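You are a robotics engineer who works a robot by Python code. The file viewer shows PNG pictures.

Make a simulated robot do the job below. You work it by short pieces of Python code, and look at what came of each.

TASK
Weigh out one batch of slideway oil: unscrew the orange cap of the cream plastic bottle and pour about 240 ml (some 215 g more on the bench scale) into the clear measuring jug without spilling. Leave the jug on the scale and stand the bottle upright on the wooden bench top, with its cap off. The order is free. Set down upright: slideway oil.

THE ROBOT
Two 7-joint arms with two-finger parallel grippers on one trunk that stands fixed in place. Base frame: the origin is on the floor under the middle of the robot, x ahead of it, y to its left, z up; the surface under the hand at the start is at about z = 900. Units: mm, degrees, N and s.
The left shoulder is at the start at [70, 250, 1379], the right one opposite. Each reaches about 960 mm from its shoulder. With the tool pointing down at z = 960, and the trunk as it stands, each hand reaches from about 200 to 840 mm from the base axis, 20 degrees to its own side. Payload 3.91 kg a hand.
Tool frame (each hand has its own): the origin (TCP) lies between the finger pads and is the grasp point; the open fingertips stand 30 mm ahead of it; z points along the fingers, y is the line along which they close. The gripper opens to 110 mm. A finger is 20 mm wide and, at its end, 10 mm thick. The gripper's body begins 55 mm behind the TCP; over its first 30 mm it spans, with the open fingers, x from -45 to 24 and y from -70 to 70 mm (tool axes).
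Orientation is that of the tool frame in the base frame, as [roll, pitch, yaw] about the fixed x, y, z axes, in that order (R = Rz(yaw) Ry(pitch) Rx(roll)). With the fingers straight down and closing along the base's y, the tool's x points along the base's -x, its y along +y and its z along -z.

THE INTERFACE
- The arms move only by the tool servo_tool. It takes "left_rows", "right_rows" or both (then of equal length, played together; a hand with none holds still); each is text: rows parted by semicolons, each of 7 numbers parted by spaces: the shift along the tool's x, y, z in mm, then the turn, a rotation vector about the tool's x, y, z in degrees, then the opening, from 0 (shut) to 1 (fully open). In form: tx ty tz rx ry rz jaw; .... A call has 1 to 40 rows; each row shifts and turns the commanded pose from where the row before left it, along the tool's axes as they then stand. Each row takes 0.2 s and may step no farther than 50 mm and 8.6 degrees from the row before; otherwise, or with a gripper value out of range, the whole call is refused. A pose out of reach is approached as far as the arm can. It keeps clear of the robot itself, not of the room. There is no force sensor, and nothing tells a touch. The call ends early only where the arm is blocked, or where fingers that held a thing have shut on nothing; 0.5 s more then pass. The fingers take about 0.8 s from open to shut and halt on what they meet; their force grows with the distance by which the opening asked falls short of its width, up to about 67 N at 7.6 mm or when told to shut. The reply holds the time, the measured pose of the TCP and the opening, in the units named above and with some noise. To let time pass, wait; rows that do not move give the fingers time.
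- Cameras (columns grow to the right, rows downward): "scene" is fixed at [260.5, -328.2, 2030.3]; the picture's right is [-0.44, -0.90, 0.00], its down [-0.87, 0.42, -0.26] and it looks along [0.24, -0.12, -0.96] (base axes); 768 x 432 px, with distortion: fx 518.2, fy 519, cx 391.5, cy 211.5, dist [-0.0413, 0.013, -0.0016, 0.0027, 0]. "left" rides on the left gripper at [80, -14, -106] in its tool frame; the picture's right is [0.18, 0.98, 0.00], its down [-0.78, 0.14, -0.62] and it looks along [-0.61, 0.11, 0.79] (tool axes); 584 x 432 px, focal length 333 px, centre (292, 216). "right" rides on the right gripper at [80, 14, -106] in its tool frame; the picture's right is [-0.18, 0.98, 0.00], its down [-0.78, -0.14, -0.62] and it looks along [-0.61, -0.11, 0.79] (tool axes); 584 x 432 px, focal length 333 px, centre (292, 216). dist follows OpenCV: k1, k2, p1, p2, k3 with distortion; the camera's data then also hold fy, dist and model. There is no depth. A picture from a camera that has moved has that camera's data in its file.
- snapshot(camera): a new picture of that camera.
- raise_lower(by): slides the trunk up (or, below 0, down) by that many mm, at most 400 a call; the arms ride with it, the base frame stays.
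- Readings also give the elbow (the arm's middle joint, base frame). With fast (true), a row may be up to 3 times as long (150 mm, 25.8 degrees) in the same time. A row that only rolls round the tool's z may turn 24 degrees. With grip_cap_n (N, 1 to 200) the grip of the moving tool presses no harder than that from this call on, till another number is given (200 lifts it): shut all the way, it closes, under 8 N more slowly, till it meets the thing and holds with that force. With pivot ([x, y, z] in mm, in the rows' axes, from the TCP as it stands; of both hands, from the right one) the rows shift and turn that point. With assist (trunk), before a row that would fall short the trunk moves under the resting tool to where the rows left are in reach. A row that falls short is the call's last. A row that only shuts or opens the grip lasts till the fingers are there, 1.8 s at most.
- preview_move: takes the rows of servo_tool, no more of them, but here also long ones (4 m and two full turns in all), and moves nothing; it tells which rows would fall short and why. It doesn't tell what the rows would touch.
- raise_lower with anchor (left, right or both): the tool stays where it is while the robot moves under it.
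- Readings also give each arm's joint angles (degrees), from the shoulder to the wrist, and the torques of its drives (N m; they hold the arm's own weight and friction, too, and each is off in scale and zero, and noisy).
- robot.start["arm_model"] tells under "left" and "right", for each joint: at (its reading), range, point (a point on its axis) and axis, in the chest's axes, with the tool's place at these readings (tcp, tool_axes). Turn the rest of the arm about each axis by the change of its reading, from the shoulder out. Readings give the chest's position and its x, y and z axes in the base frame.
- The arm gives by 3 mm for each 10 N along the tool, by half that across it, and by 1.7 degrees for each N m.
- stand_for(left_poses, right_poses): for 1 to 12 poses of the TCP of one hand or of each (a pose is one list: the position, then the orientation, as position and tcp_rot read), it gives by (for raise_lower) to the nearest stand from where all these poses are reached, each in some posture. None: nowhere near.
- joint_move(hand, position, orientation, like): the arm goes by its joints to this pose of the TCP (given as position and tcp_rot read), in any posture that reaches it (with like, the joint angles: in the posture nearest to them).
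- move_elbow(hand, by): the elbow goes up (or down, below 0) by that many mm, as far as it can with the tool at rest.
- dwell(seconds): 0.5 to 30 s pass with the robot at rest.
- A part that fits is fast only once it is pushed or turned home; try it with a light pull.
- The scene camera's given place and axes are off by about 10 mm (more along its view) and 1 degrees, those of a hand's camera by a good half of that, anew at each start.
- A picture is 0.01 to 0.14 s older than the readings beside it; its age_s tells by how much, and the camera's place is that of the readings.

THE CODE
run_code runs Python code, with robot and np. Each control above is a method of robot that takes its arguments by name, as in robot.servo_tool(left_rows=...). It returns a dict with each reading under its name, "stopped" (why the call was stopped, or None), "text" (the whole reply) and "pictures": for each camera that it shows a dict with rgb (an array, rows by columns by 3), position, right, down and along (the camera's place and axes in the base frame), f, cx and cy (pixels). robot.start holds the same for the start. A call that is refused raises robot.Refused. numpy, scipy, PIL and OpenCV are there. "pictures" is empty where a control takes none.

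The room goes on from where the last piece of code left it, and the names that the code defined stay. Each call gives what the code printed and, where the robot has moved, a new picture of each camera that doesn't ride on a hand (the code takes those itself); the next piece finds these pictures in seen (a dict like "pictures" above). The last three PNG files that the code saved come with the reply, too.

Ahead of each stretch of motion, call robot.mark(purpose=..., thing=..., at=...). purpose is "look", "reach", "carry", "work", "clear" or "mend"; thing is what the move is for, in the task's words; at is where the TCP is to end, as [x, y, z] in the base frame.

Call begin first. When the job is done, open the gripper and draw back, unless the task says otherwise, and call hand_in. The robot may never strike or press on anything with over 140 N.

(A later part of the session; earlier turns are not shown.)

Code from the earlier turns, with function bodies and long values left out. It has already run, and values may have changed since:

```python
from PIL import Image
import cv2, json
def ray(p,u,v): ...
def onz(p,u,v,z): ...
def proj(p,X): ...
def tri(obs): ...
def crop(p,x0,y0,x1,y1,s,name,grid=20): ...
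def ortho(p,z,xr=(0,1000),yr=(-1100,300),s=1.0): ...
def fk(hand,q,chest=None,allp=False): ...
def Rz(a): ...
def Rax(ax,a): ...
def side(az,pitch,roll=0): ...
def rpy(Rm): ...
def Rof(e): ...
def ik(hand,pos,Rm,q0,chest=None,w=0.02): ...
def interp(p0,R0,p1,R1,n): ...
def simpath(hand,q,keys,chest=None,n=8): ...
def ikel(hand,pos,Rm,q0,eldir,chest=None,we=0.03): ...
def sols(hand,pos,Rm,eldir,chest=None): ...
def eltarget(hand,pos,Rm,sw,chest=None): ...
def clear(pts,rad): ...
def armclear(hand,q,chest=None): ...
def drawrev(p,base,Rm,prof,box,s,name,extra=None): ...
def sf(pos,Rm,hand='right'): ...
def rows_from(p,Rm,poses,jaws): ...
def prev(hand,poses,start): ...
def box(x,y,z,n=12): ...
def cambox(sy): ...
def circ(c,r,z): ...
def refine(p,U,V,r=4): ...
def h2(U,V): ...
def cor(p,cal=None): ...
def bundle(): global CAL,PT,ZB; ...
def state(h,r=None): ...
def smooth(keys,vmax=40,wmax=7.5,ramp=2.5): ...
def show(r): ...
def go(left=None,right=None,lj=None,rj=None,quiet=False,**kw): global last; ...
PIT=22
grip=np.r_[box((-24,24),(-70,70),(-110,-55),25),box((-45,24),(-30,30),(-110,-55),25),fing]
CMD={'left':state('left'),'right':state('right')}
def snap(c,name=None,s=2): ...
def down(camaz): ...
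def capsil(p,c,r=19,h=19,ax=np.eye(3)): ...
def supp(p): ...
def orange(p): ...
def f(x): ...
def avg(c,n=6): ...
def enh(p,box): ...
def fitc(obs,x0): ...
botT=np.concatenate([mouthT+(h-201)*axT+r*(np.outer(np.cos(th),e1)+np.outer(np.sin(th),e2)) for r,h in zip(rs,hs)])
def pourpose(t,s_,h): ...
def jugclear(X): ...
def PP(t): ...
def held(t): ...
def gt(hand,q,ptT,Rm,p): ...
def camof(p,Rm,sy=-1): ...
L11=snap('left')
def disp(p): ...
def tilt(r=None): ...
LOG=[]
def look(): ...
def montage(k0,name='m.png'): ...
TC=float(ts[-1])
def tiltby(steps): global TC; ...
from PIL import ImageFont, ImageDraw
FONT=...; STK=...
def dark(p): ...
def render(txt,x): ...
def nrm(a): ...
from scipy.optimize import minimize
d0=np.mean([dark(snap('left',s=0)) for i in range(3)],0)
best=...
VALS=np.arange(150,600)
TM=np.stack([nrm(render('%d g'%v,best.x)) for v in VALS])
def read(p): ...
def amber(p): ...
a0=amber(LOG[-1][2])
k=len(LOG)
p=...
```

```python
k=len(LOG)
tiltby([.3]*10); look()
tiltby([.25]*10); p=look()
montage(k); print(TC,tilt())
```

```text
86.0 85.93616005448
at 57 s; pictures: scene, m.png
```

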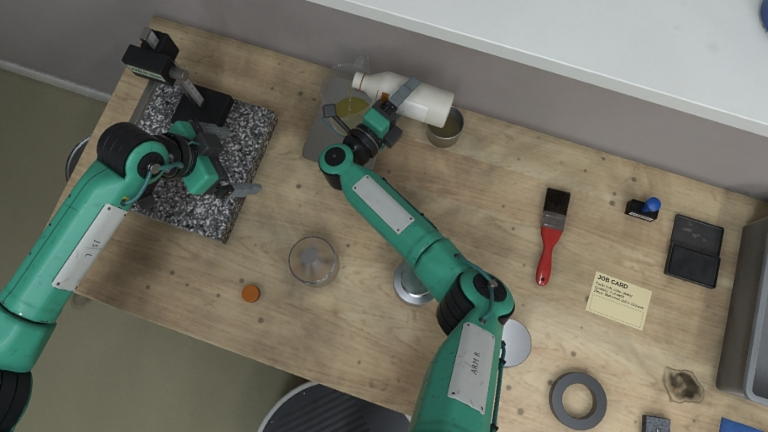

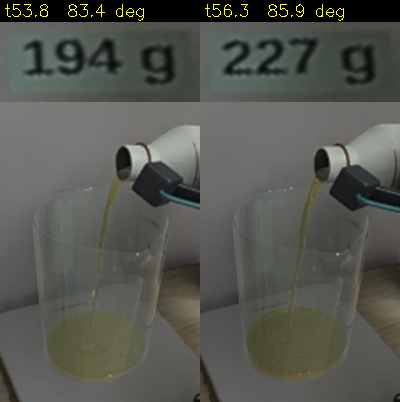

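```python
k=len(LOG)
look()
tiltby([.2]*9); p=look()
montage(k); print(TC,tilt())
```

```text
87.8 87.66089547700831
at 62 s; pictures: scene, m.png
```

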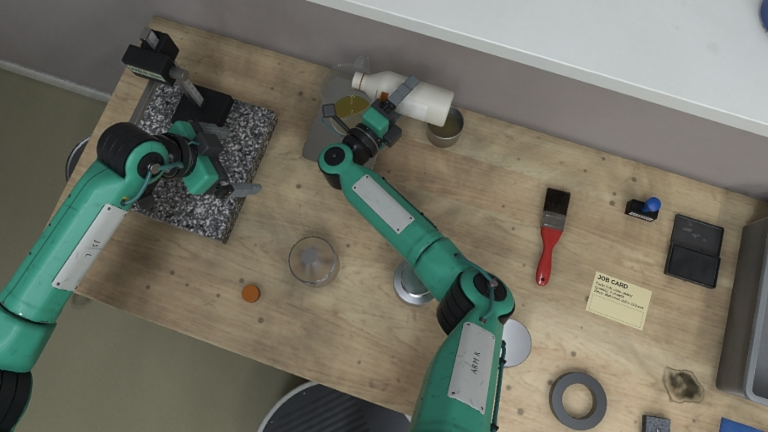

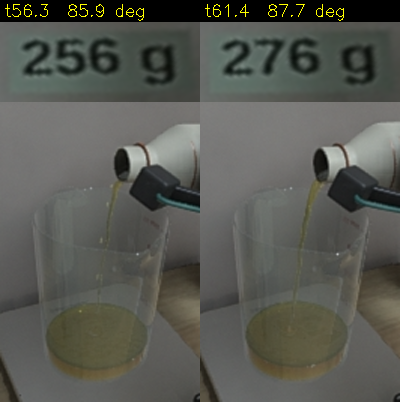

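```python
k=len(LOG)
look()
tiltby([.25]*7); p=look()
montage(k); print(TC,tilt())
```

```text
89.55 89.1837393499565
at 66 s; pictures: scene, m.png
```

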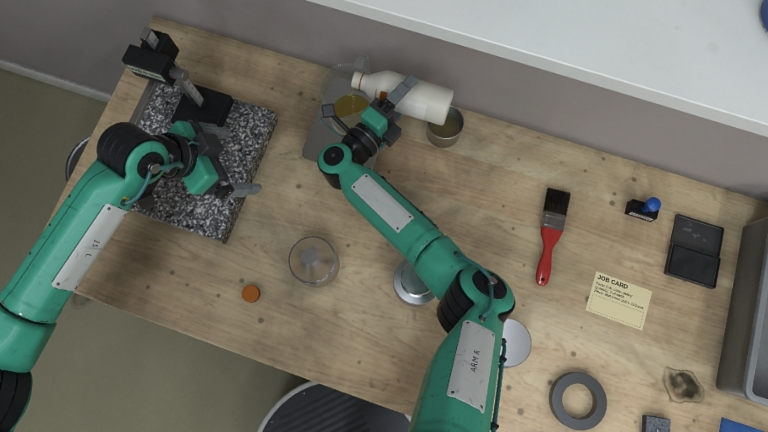

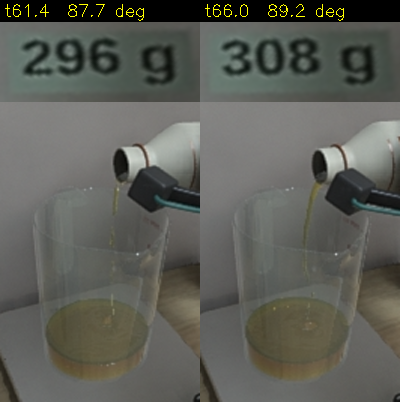

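```python
k=len(LOG)
look()
tiltby([.25]*6); p=look()
montage(k); print(TC,tilt())
```

```text
91.05 90.74444078018607
at 71 s; pictures: scene, m.png
```

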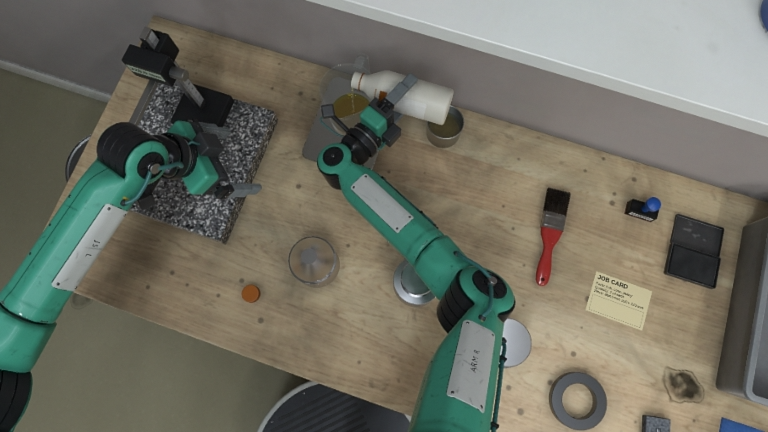

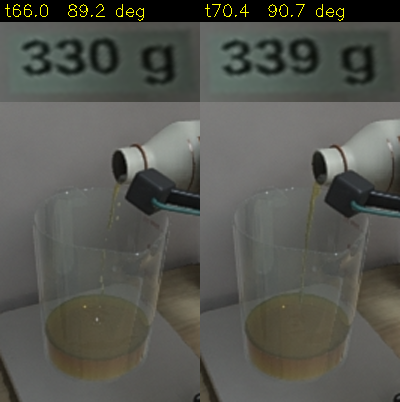

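```python
k=len(LOG)
look()
montage(k)
```

```text
at 73 s; pictures: m.png
```

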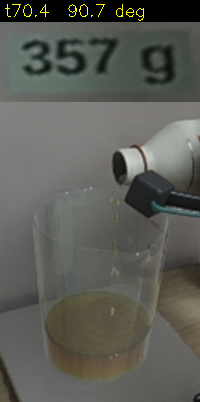

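```python
k=len(LOG)
look()
tiltby([.25,.25]); p=look()
montage(k); print(TC,tilt())
```

```text
91.55 91.26591750668862
at 77 s; pictures: scene, m.png
```

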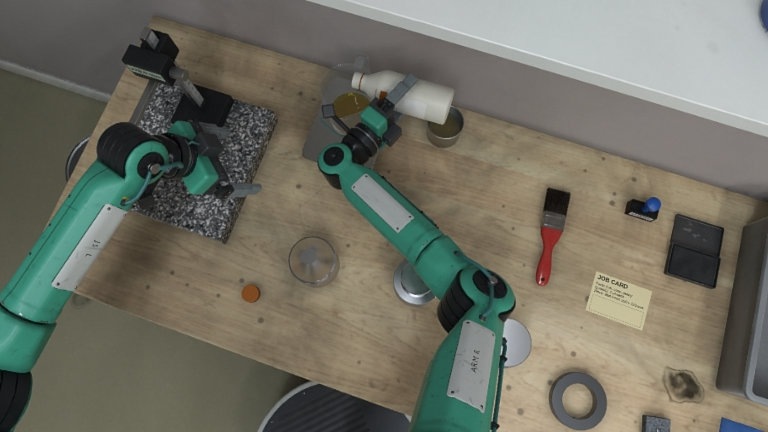

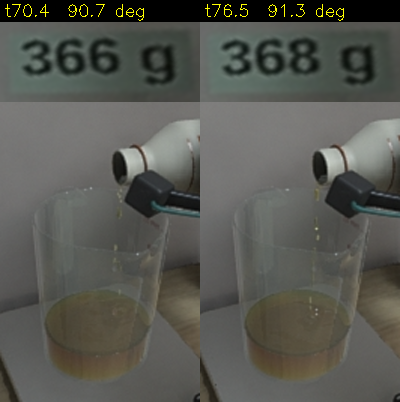

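```python
k=len(LOG)
robot.mark(purpose='work',thing='slideway oil',at=[float(v) for v in PP(70)[0]])
tiltby([-1,-2,-3,-3.5,-3.5,-3,-2.5,-2,-1]); p=look()
montage(k); print(TC,tilt()); crop(p,250,20,410,270,4,'a.png',0)
```

```text
70.05 70.05167215058943
at 79 s; pictures: scene, m.png, a.png
```

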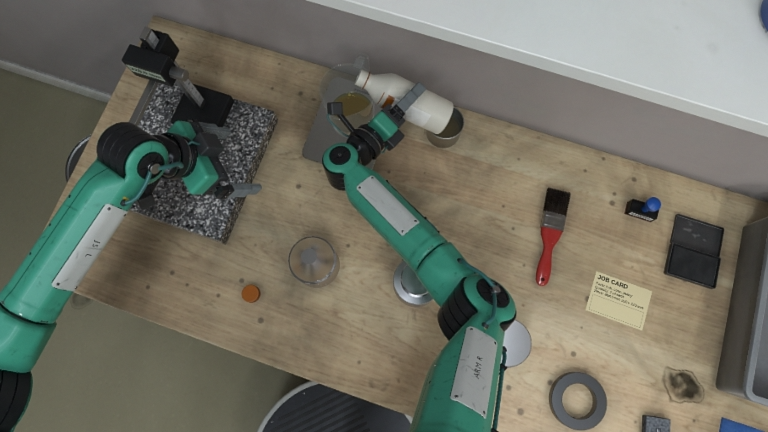

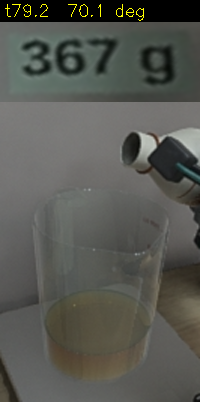

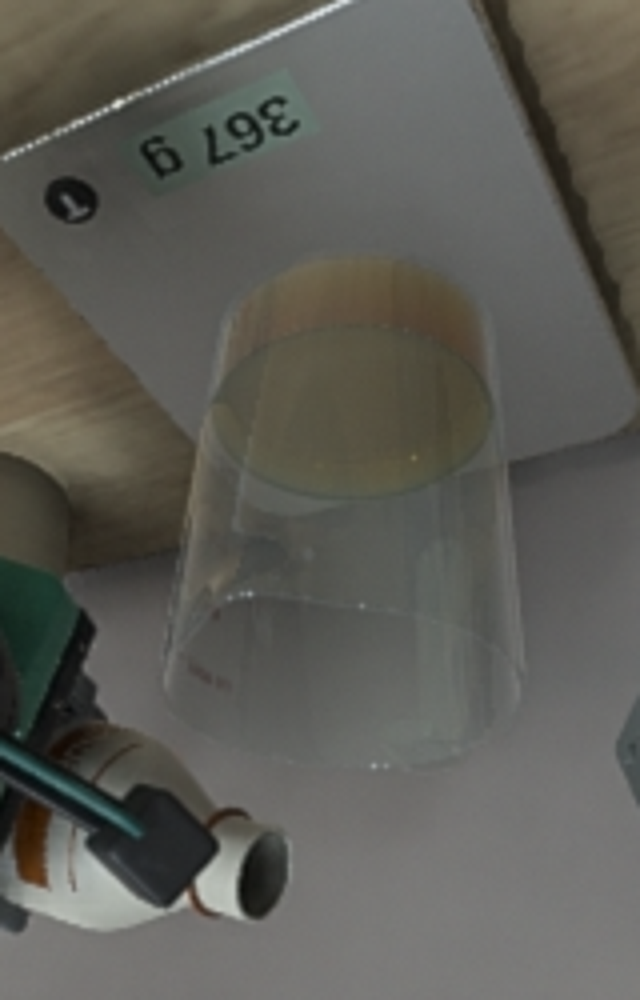

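```python
k=len(LOG)
look()
robot.mark(purpose='work',thing='slideway oil',at=[float(v) for v in PP(91.7)[0]])
tiltby([1,2,2.5,3,3,2.5,2,1.6,1.2,.9,.7,.5,.4,.3]); p=look()
montage(k); print(TC,tilt())
```

```text
91.64999999999999 91.3377356219182
at 83 s; pictures: scene, m.png
```

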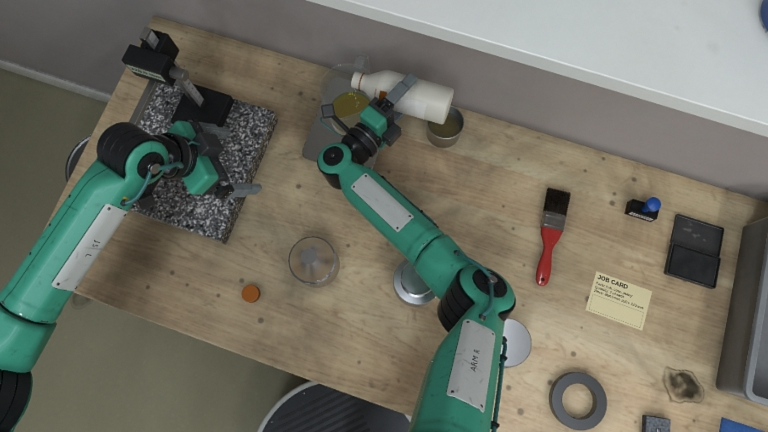

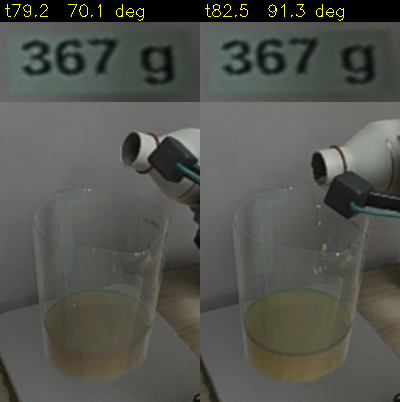

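```python
k=len(LOG)
last=robot.dwell(seconds=0.5); p=look()
montage(k)
```

```text
at 86 s; pictures: scene, m.png
```

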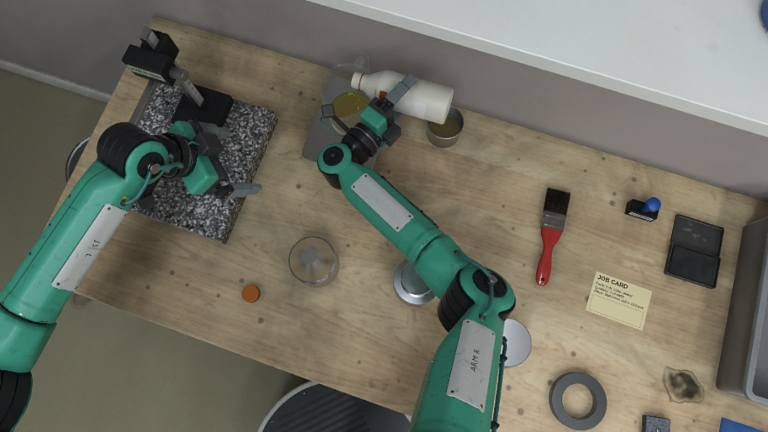

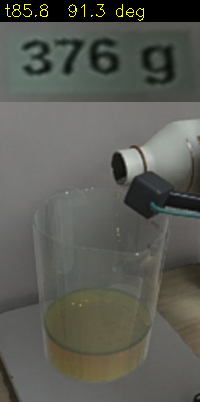

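```python
k=len(LOG)
robot.mark(purpose='work',thing='slideway oil',at=[float(v) for v in PP(0)[0]])
st=-np.array([1.2,2.2,3,3,3,3,3,3.5,4.5,5.5,6.5,7,7,7,7,7,6.5,5.5,4,2]); st*=TC/-st.sum()
tiltby(st); show(last); p=look(); montage(k)
OB=[(362,-433,49,968),(362,-433,34,1010),(499,-256,50,1013),(177,-530,49,1008),(659,-655,40,962)]
q=np.array(last['right_joint angles']); ch=last['chest position']
for b,az in [((540,-590),-65),((545,-575),-62),((520,-620),-62),((490,-660),-50)]:
    Rm=side(az,PIT); tp=np.r_[b,992]-6*Rz(az)[:,0]; qq,e=ik('right',tp,Rm,q,ch)
    print(b,az,'bottle %.0f grip %.0f arm %.0f'%(clear(tp+botT@Rm.T,0),clear(tp+grip@Rm.T,0),armclear('right',qq,ch)),qq)
R13=snap('right')
```

```text
t 90.9 stopped None
left [665.7, -216.0, 1207.5] [179.7, 30.4, 94.9] open 110.0 q [68.5, -6.3, -70.4, 56.9, -105.9, 68.1, 150.8] el [442.5, 185.6, 1348.3] 
    tq [26.72, -4.98, 7.06, 4.4, 0.47, -0.24, 0.17]
right [680.8, -562.3, 1096.6] [-179.6, -67.9, -45.2] open 69.8 q [16.6, 35.2, -15.6, 82.5, 154.8, 56.7, 73.2] el [184.6, -476.6, 1179.8] 
    tq [18.53, 13.57, 5.95, 8.36, -0.97, -0.43, -0.05]
(540, -590) -65 bottle 60 grip 52 arm 11 [  1.8  30.7 -11.   82.9 140.8  68.6  92.3]
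(545, -575) -62 bottle 63 grip 64 arm 11 [  1.3  30.6 -12.   84.2 140.5  67.3  91.7]
(520, -620) -62 bottle 68 grip 49 arm 8 [ -2.8  33.8  -7.9  84.6 142.6  63.2  92.3]
(490, -660) -50 bottle 94 grip 70 arm 21 [-12.9  38.9  -1.3  86.9 144.5  46.5  91.6]
at 91 s; pictures: scene, m.png, right.png
```

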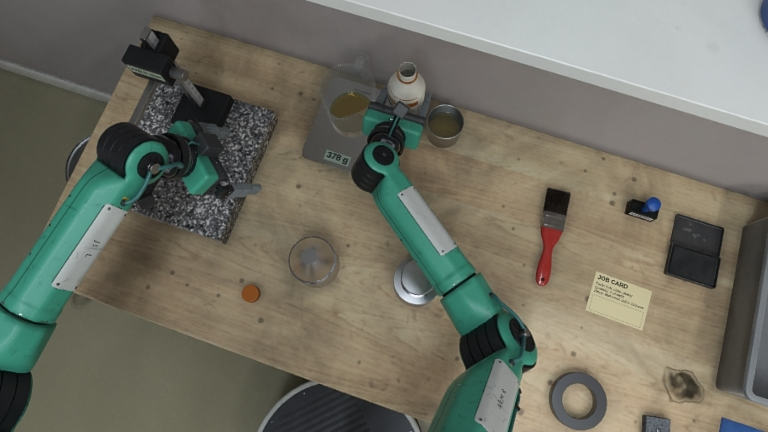

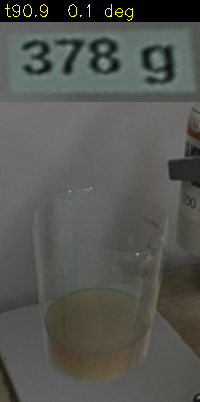

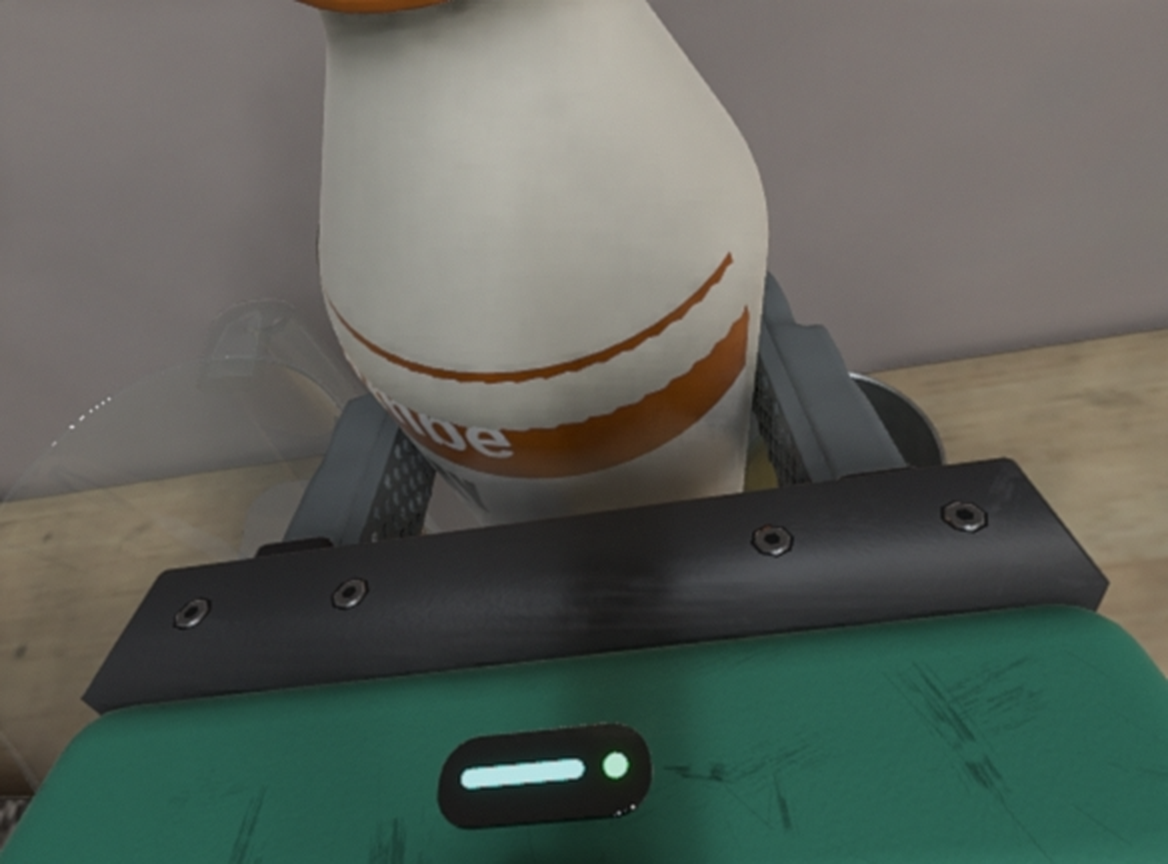

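```python
sh=fk('right',q,ch,True)[2][1]; res=[]
tt=np.linspace(0,1,20)[:,None]
for bx in range(420,600,15):
  for by in range(-720,-520,15):
    if bx+by>70 or bx-by>1230: continue
    for az in range(-75,-29,5):
        Rm=side(az,PIT); tp=np.array([bx,by,992.])-6*Rz(az)[:,0]; w=tp-190*Rm[:,2]
        ac=min(clear(w+(sh+eltarget('right',tp,Rm,sw,ch)-w)*tt,55) for sw in (40,55,70))
        res.append((round(min(ac,clear(tp+botT[::7]@Rm.T,0),clear(tp+grip@Rm.T,0))),bx,by,az))
res.sort(reverse=True); print(res[:25])
```

```text
[(42, 510, -720, -60), (40, 510, -720, -65), (40, 495, -720, -65), (38, 510, -705, -55), (38, 510, -720, -55), (37, 525, -705, -50), (37, 525, -705, -55), (37, 510, -720, -70), (37, 495, -720, -60), (37, 495, -720, -70), (37, 480, -720, -65), (37, 480, -720, -70), (37, 465, -720, -70), (36, 525, -690, -45), (36, 525, -705, -45), (36, 525, -705, -60), (36, 510, -705, -60), (36, 510, -720, -75), (36, 495, -705, -60), (35, 525, -675, -45), (35, 510, -705, -50), (35, 510, -720, -50), (35, 495, -720, -75), (34, 540, -660, -35), (34, 525, -690, -50)]
at 91 s; pictures: none, as the robot has not moved
```

```python
az=-48;RS=side(az,PIT);hs_=Rz(az)[:,0]; tp=np.array([520,-680,990.8])-6*hs_
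off=state('right')[0]-CMD['right'][0]; print(off)
tp_c=tp-[0,0,off[2]*0.5]
path=smooth([CMD['right'],(np.array([590,-610,1088.]),side(-46,PIT)),(tp_c+[5,4,45],RS),(tp_c+[0,0,5],RS)],vmax=26,ramp=3)+[(tp_c+[0,0,2],RS),(tp_c,RS)]
print(min(clear(p+botT@Rm.T,0) for p,Rm in path),prev('right',path,CMD['right']))
robot.mark(purpose='carry',thing='cream plastic bottle',at=[float(v) for v in tp])
go(right=path)
R14=snap('right');L14=snap('left')
```

```text
[ 0.2 -0.6  1.1]
27.429626875841365 every row is in reach
t 94.2 stopped None
left [665.6, -215.8, 1207.6] [179.7, 30.4, 94.9] open 110.0 q [68.4, -6.4, -70.4, 56.7, -105.8, 68.1, 150.7] el [442.5, 185.6, 1348.3] 
    tq [26.7, -5.05, 7.06, 4.32, 0.5, -0.24, 0.17]
right [516.2, -675.6, 991.4] [-179.7, -68.2, -48.2] open 69.8 q [-8.4, 41.1, -3.6, 81.7, 145.8, 42.3, 92.0] el [42.9, -511.7, 1184.8] 
    tq [9.29, 16.69, 6.19, 7.17, -0.55, -0.1, -0.01]
right dev [ 0.2 -0.1  1.2] [-0.1 -0.2  0.1]
at 94 s; pictures: scene, right.png, left.png
```

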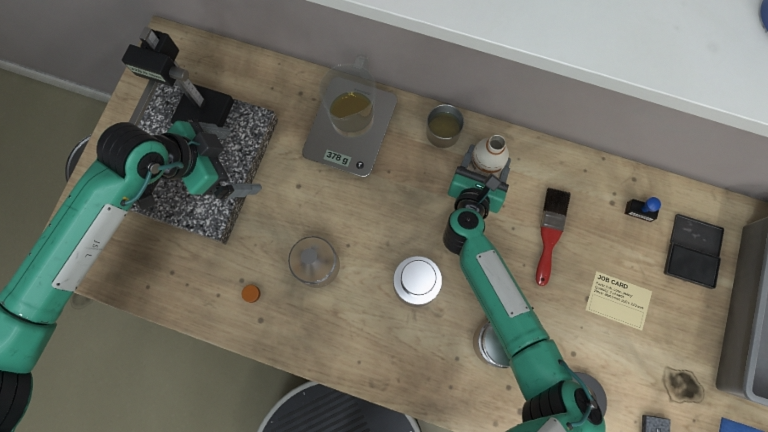

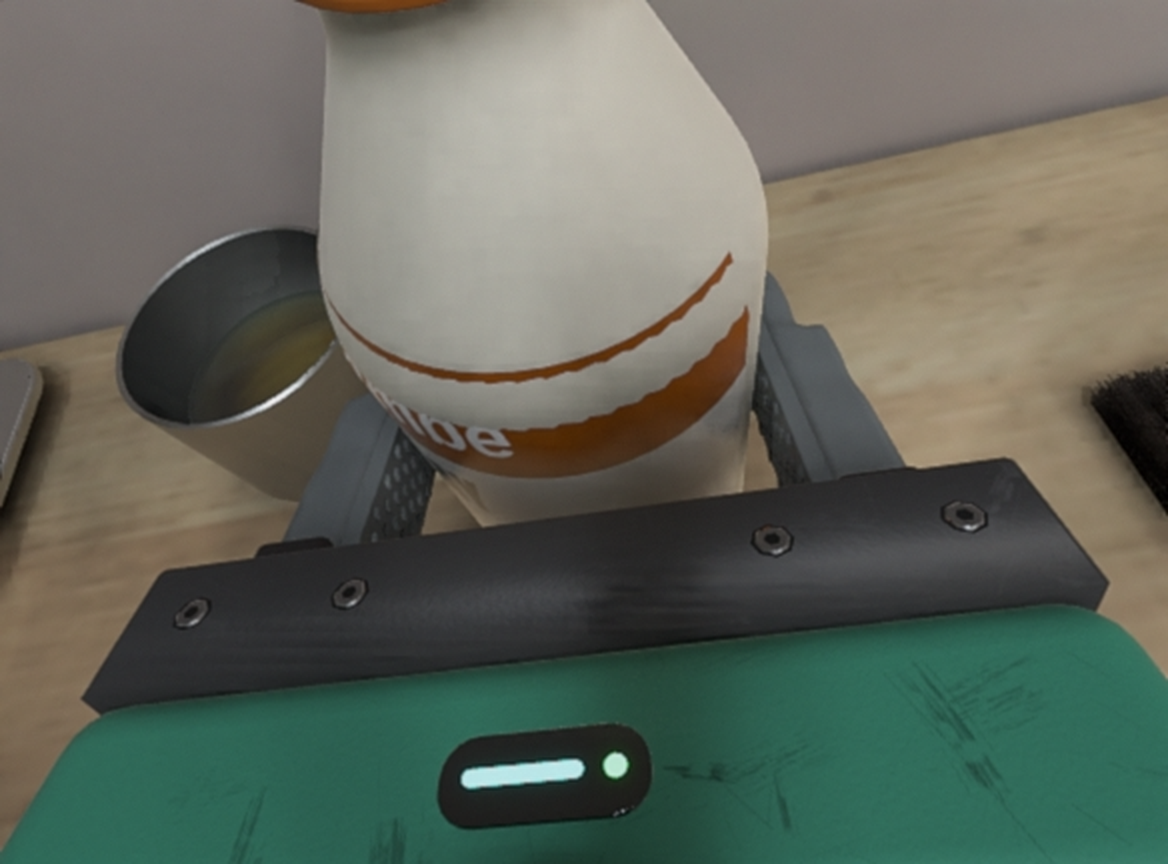

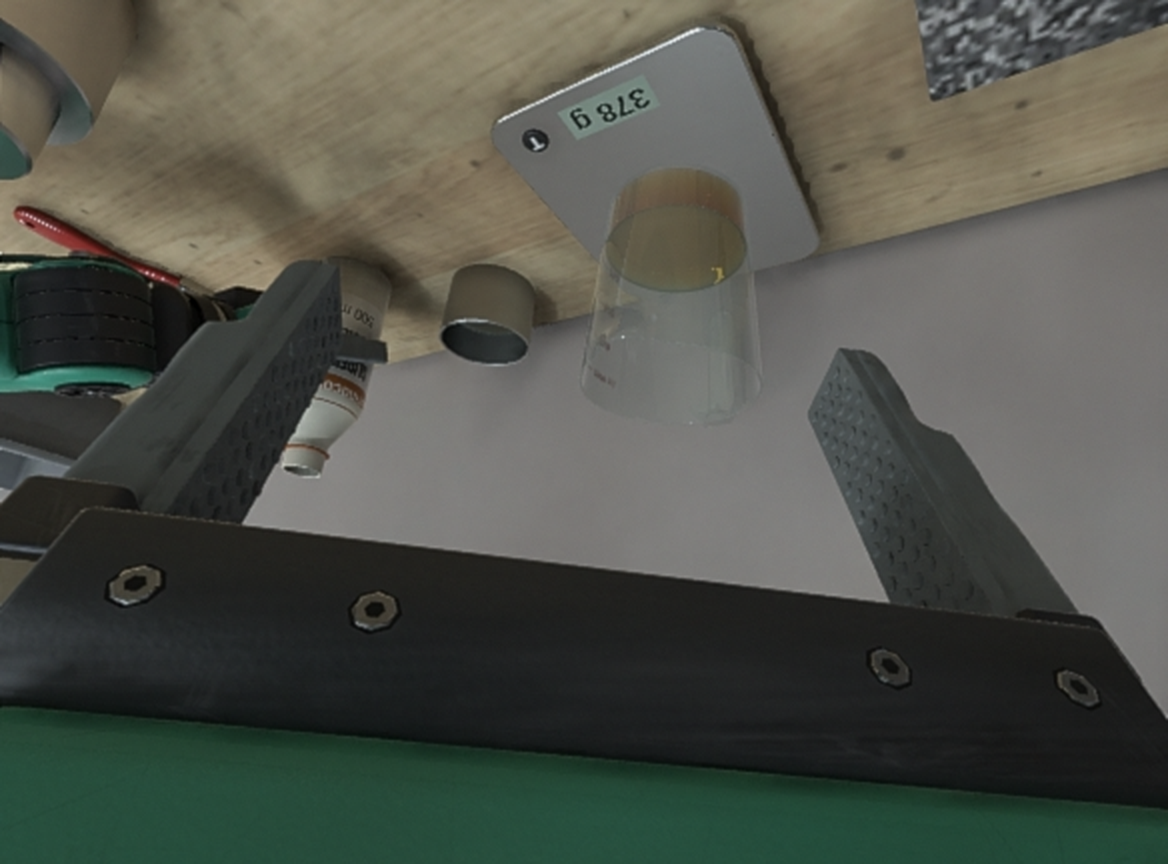

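```python
c=CMD['right'][0]; endp=c-125*hs_+[0,0,130]
out=smooth([CMD['right'],(c-70*hs_+[0,0,55],RS),(endp,RS)],vmax=32)
print(min(clear(p+grip@Rm.T,0) for p,Rm in out),prev('right',out,CMD['right']))
robot.mark(purpose='clear',thing='cream plastic bottle',at=[float(v) for v in endp])
go(right=[CMD['right']]+out,rj=1.0)
Sf=snap('scene');Rf=snap('right');Lf=snap('left')
```

```text
47.98754175980064 every row is in reach
t 97.0 stopped None
left [665.4, -216.0, 1207.6] [179.7, 30.4, 94.9] open 110.0 q [68.5, -6.5, -70.3, 56.5, -105.8, 68.1, 150.5] el [439.4, 184.6, 1351.7] 
    tq [26.54, -4.2, 6.95, 4.88, 0.42, -0.26, 0.22]
right [432.9, -582.5, 1120.4] [-179.7, -68.1, -48.1] open 109.9 q [-29.0, 46.1, 6.0, 118.3, 154.9, 64.0, 84.5] el [-46.2, -543.5, 1239.1] 
    tq [3.43, 13.01, 6.34, 6.91, -0.86, -0.2, 0.04]
right dev [0.6 0.1 0.2] [ 0.  -0.2  0.2]
at 97 s; pictures: scene, scene.png, right.png, left.png
```

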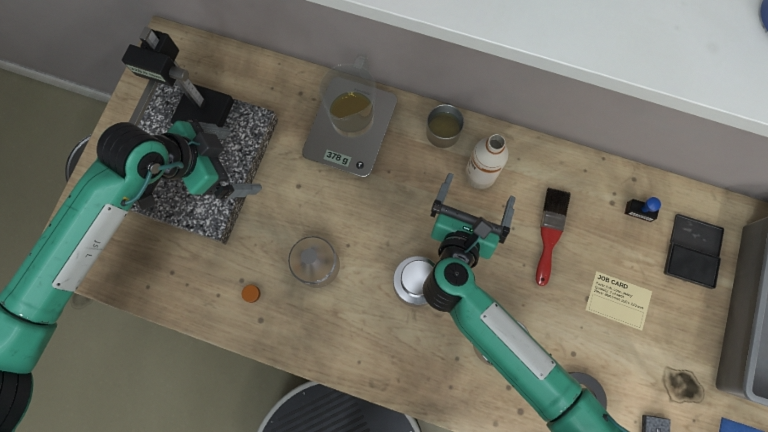

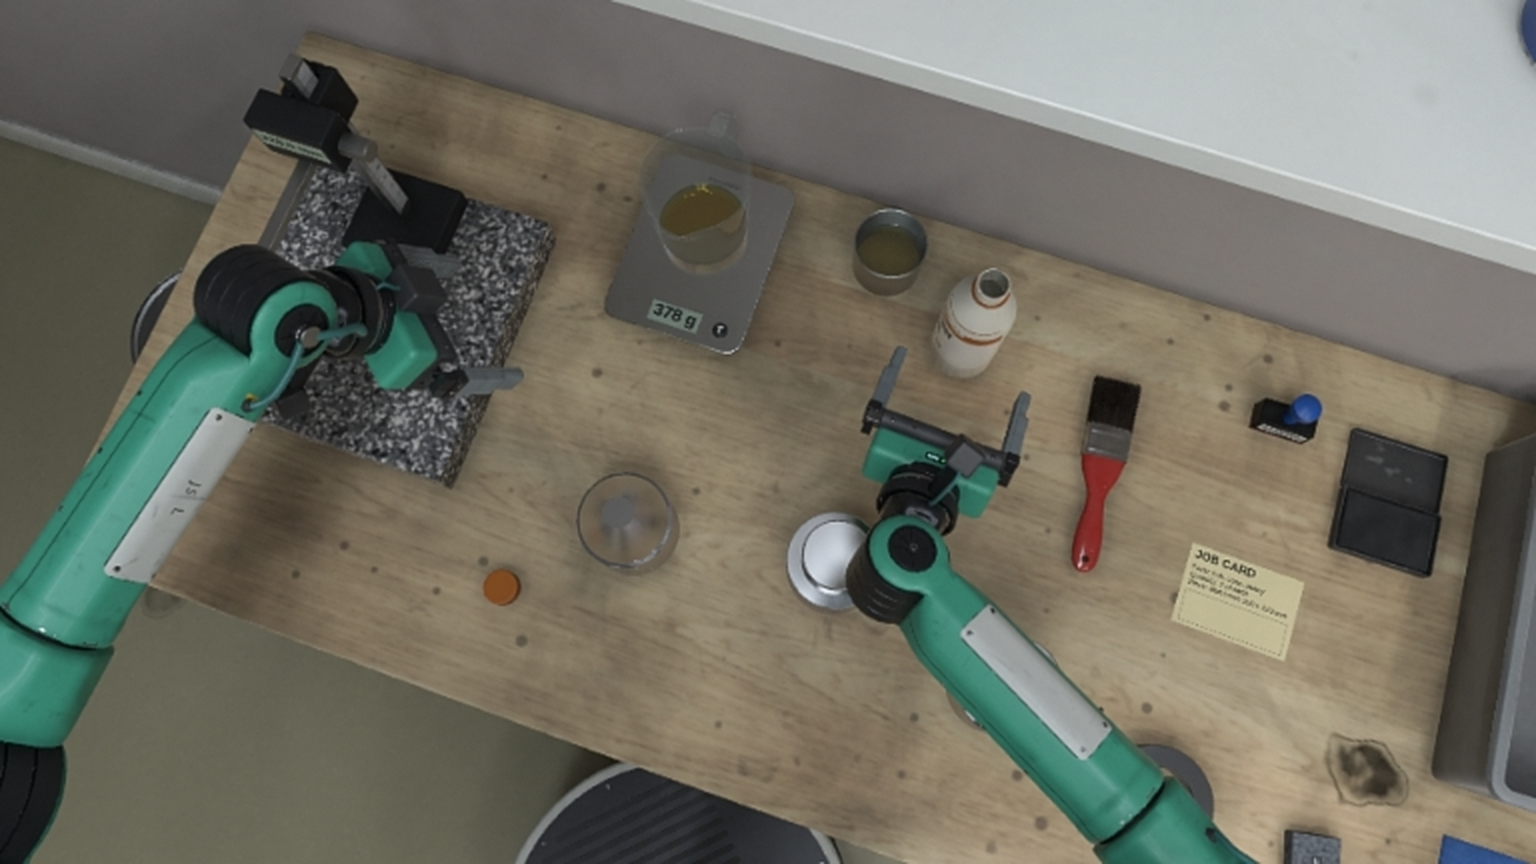

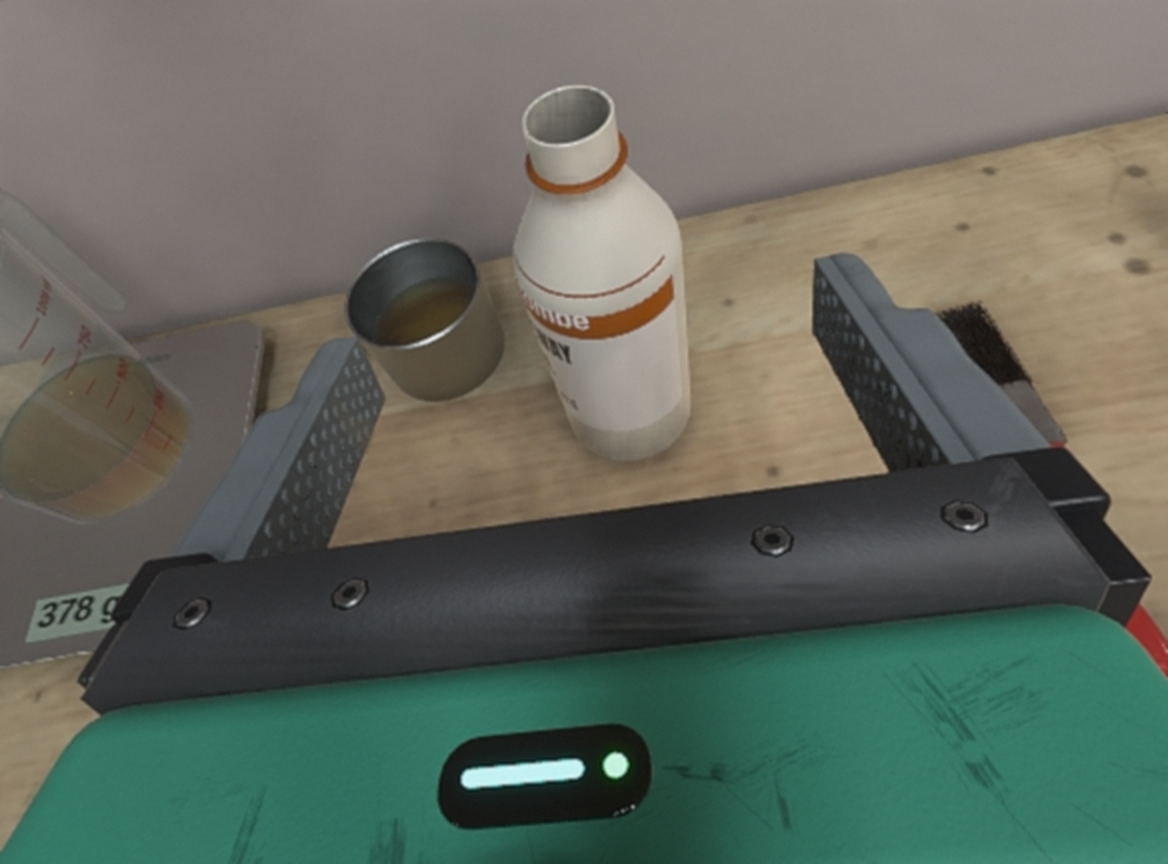

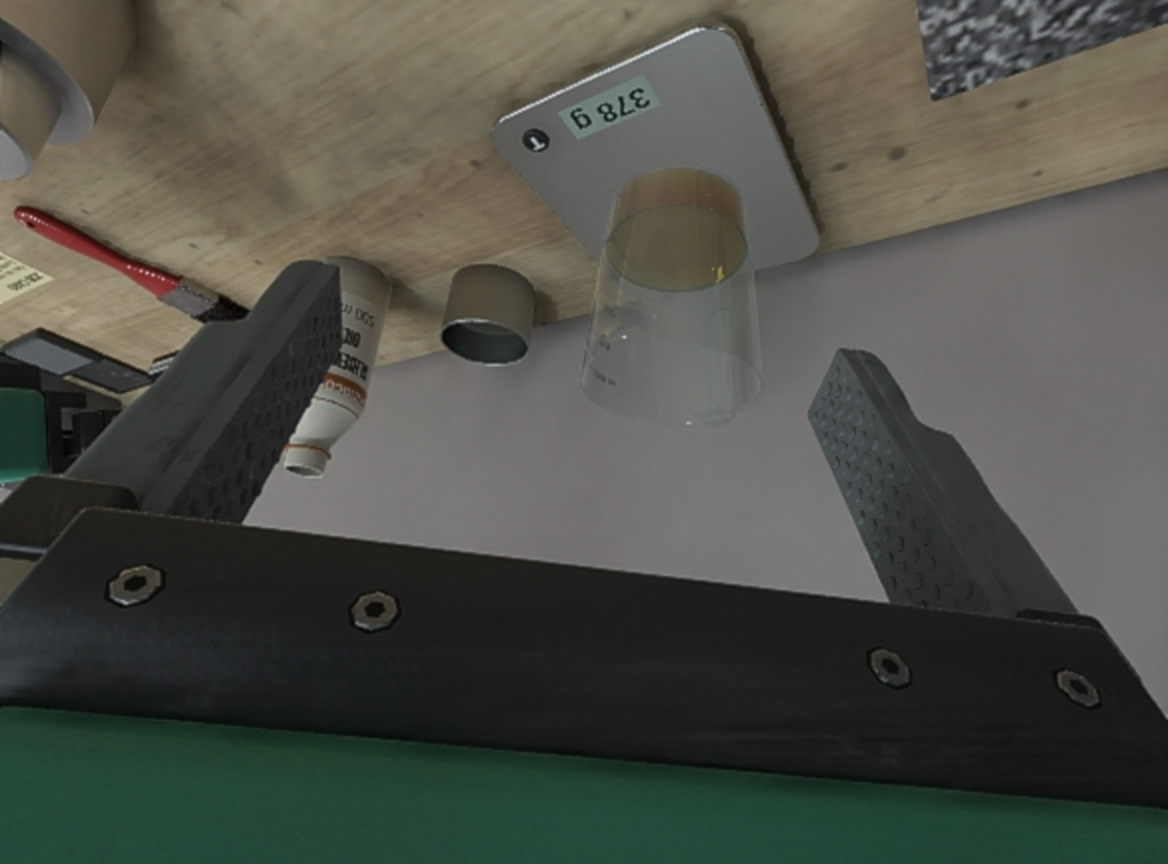

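Request:
hand_in()

```text
Handed in.
```

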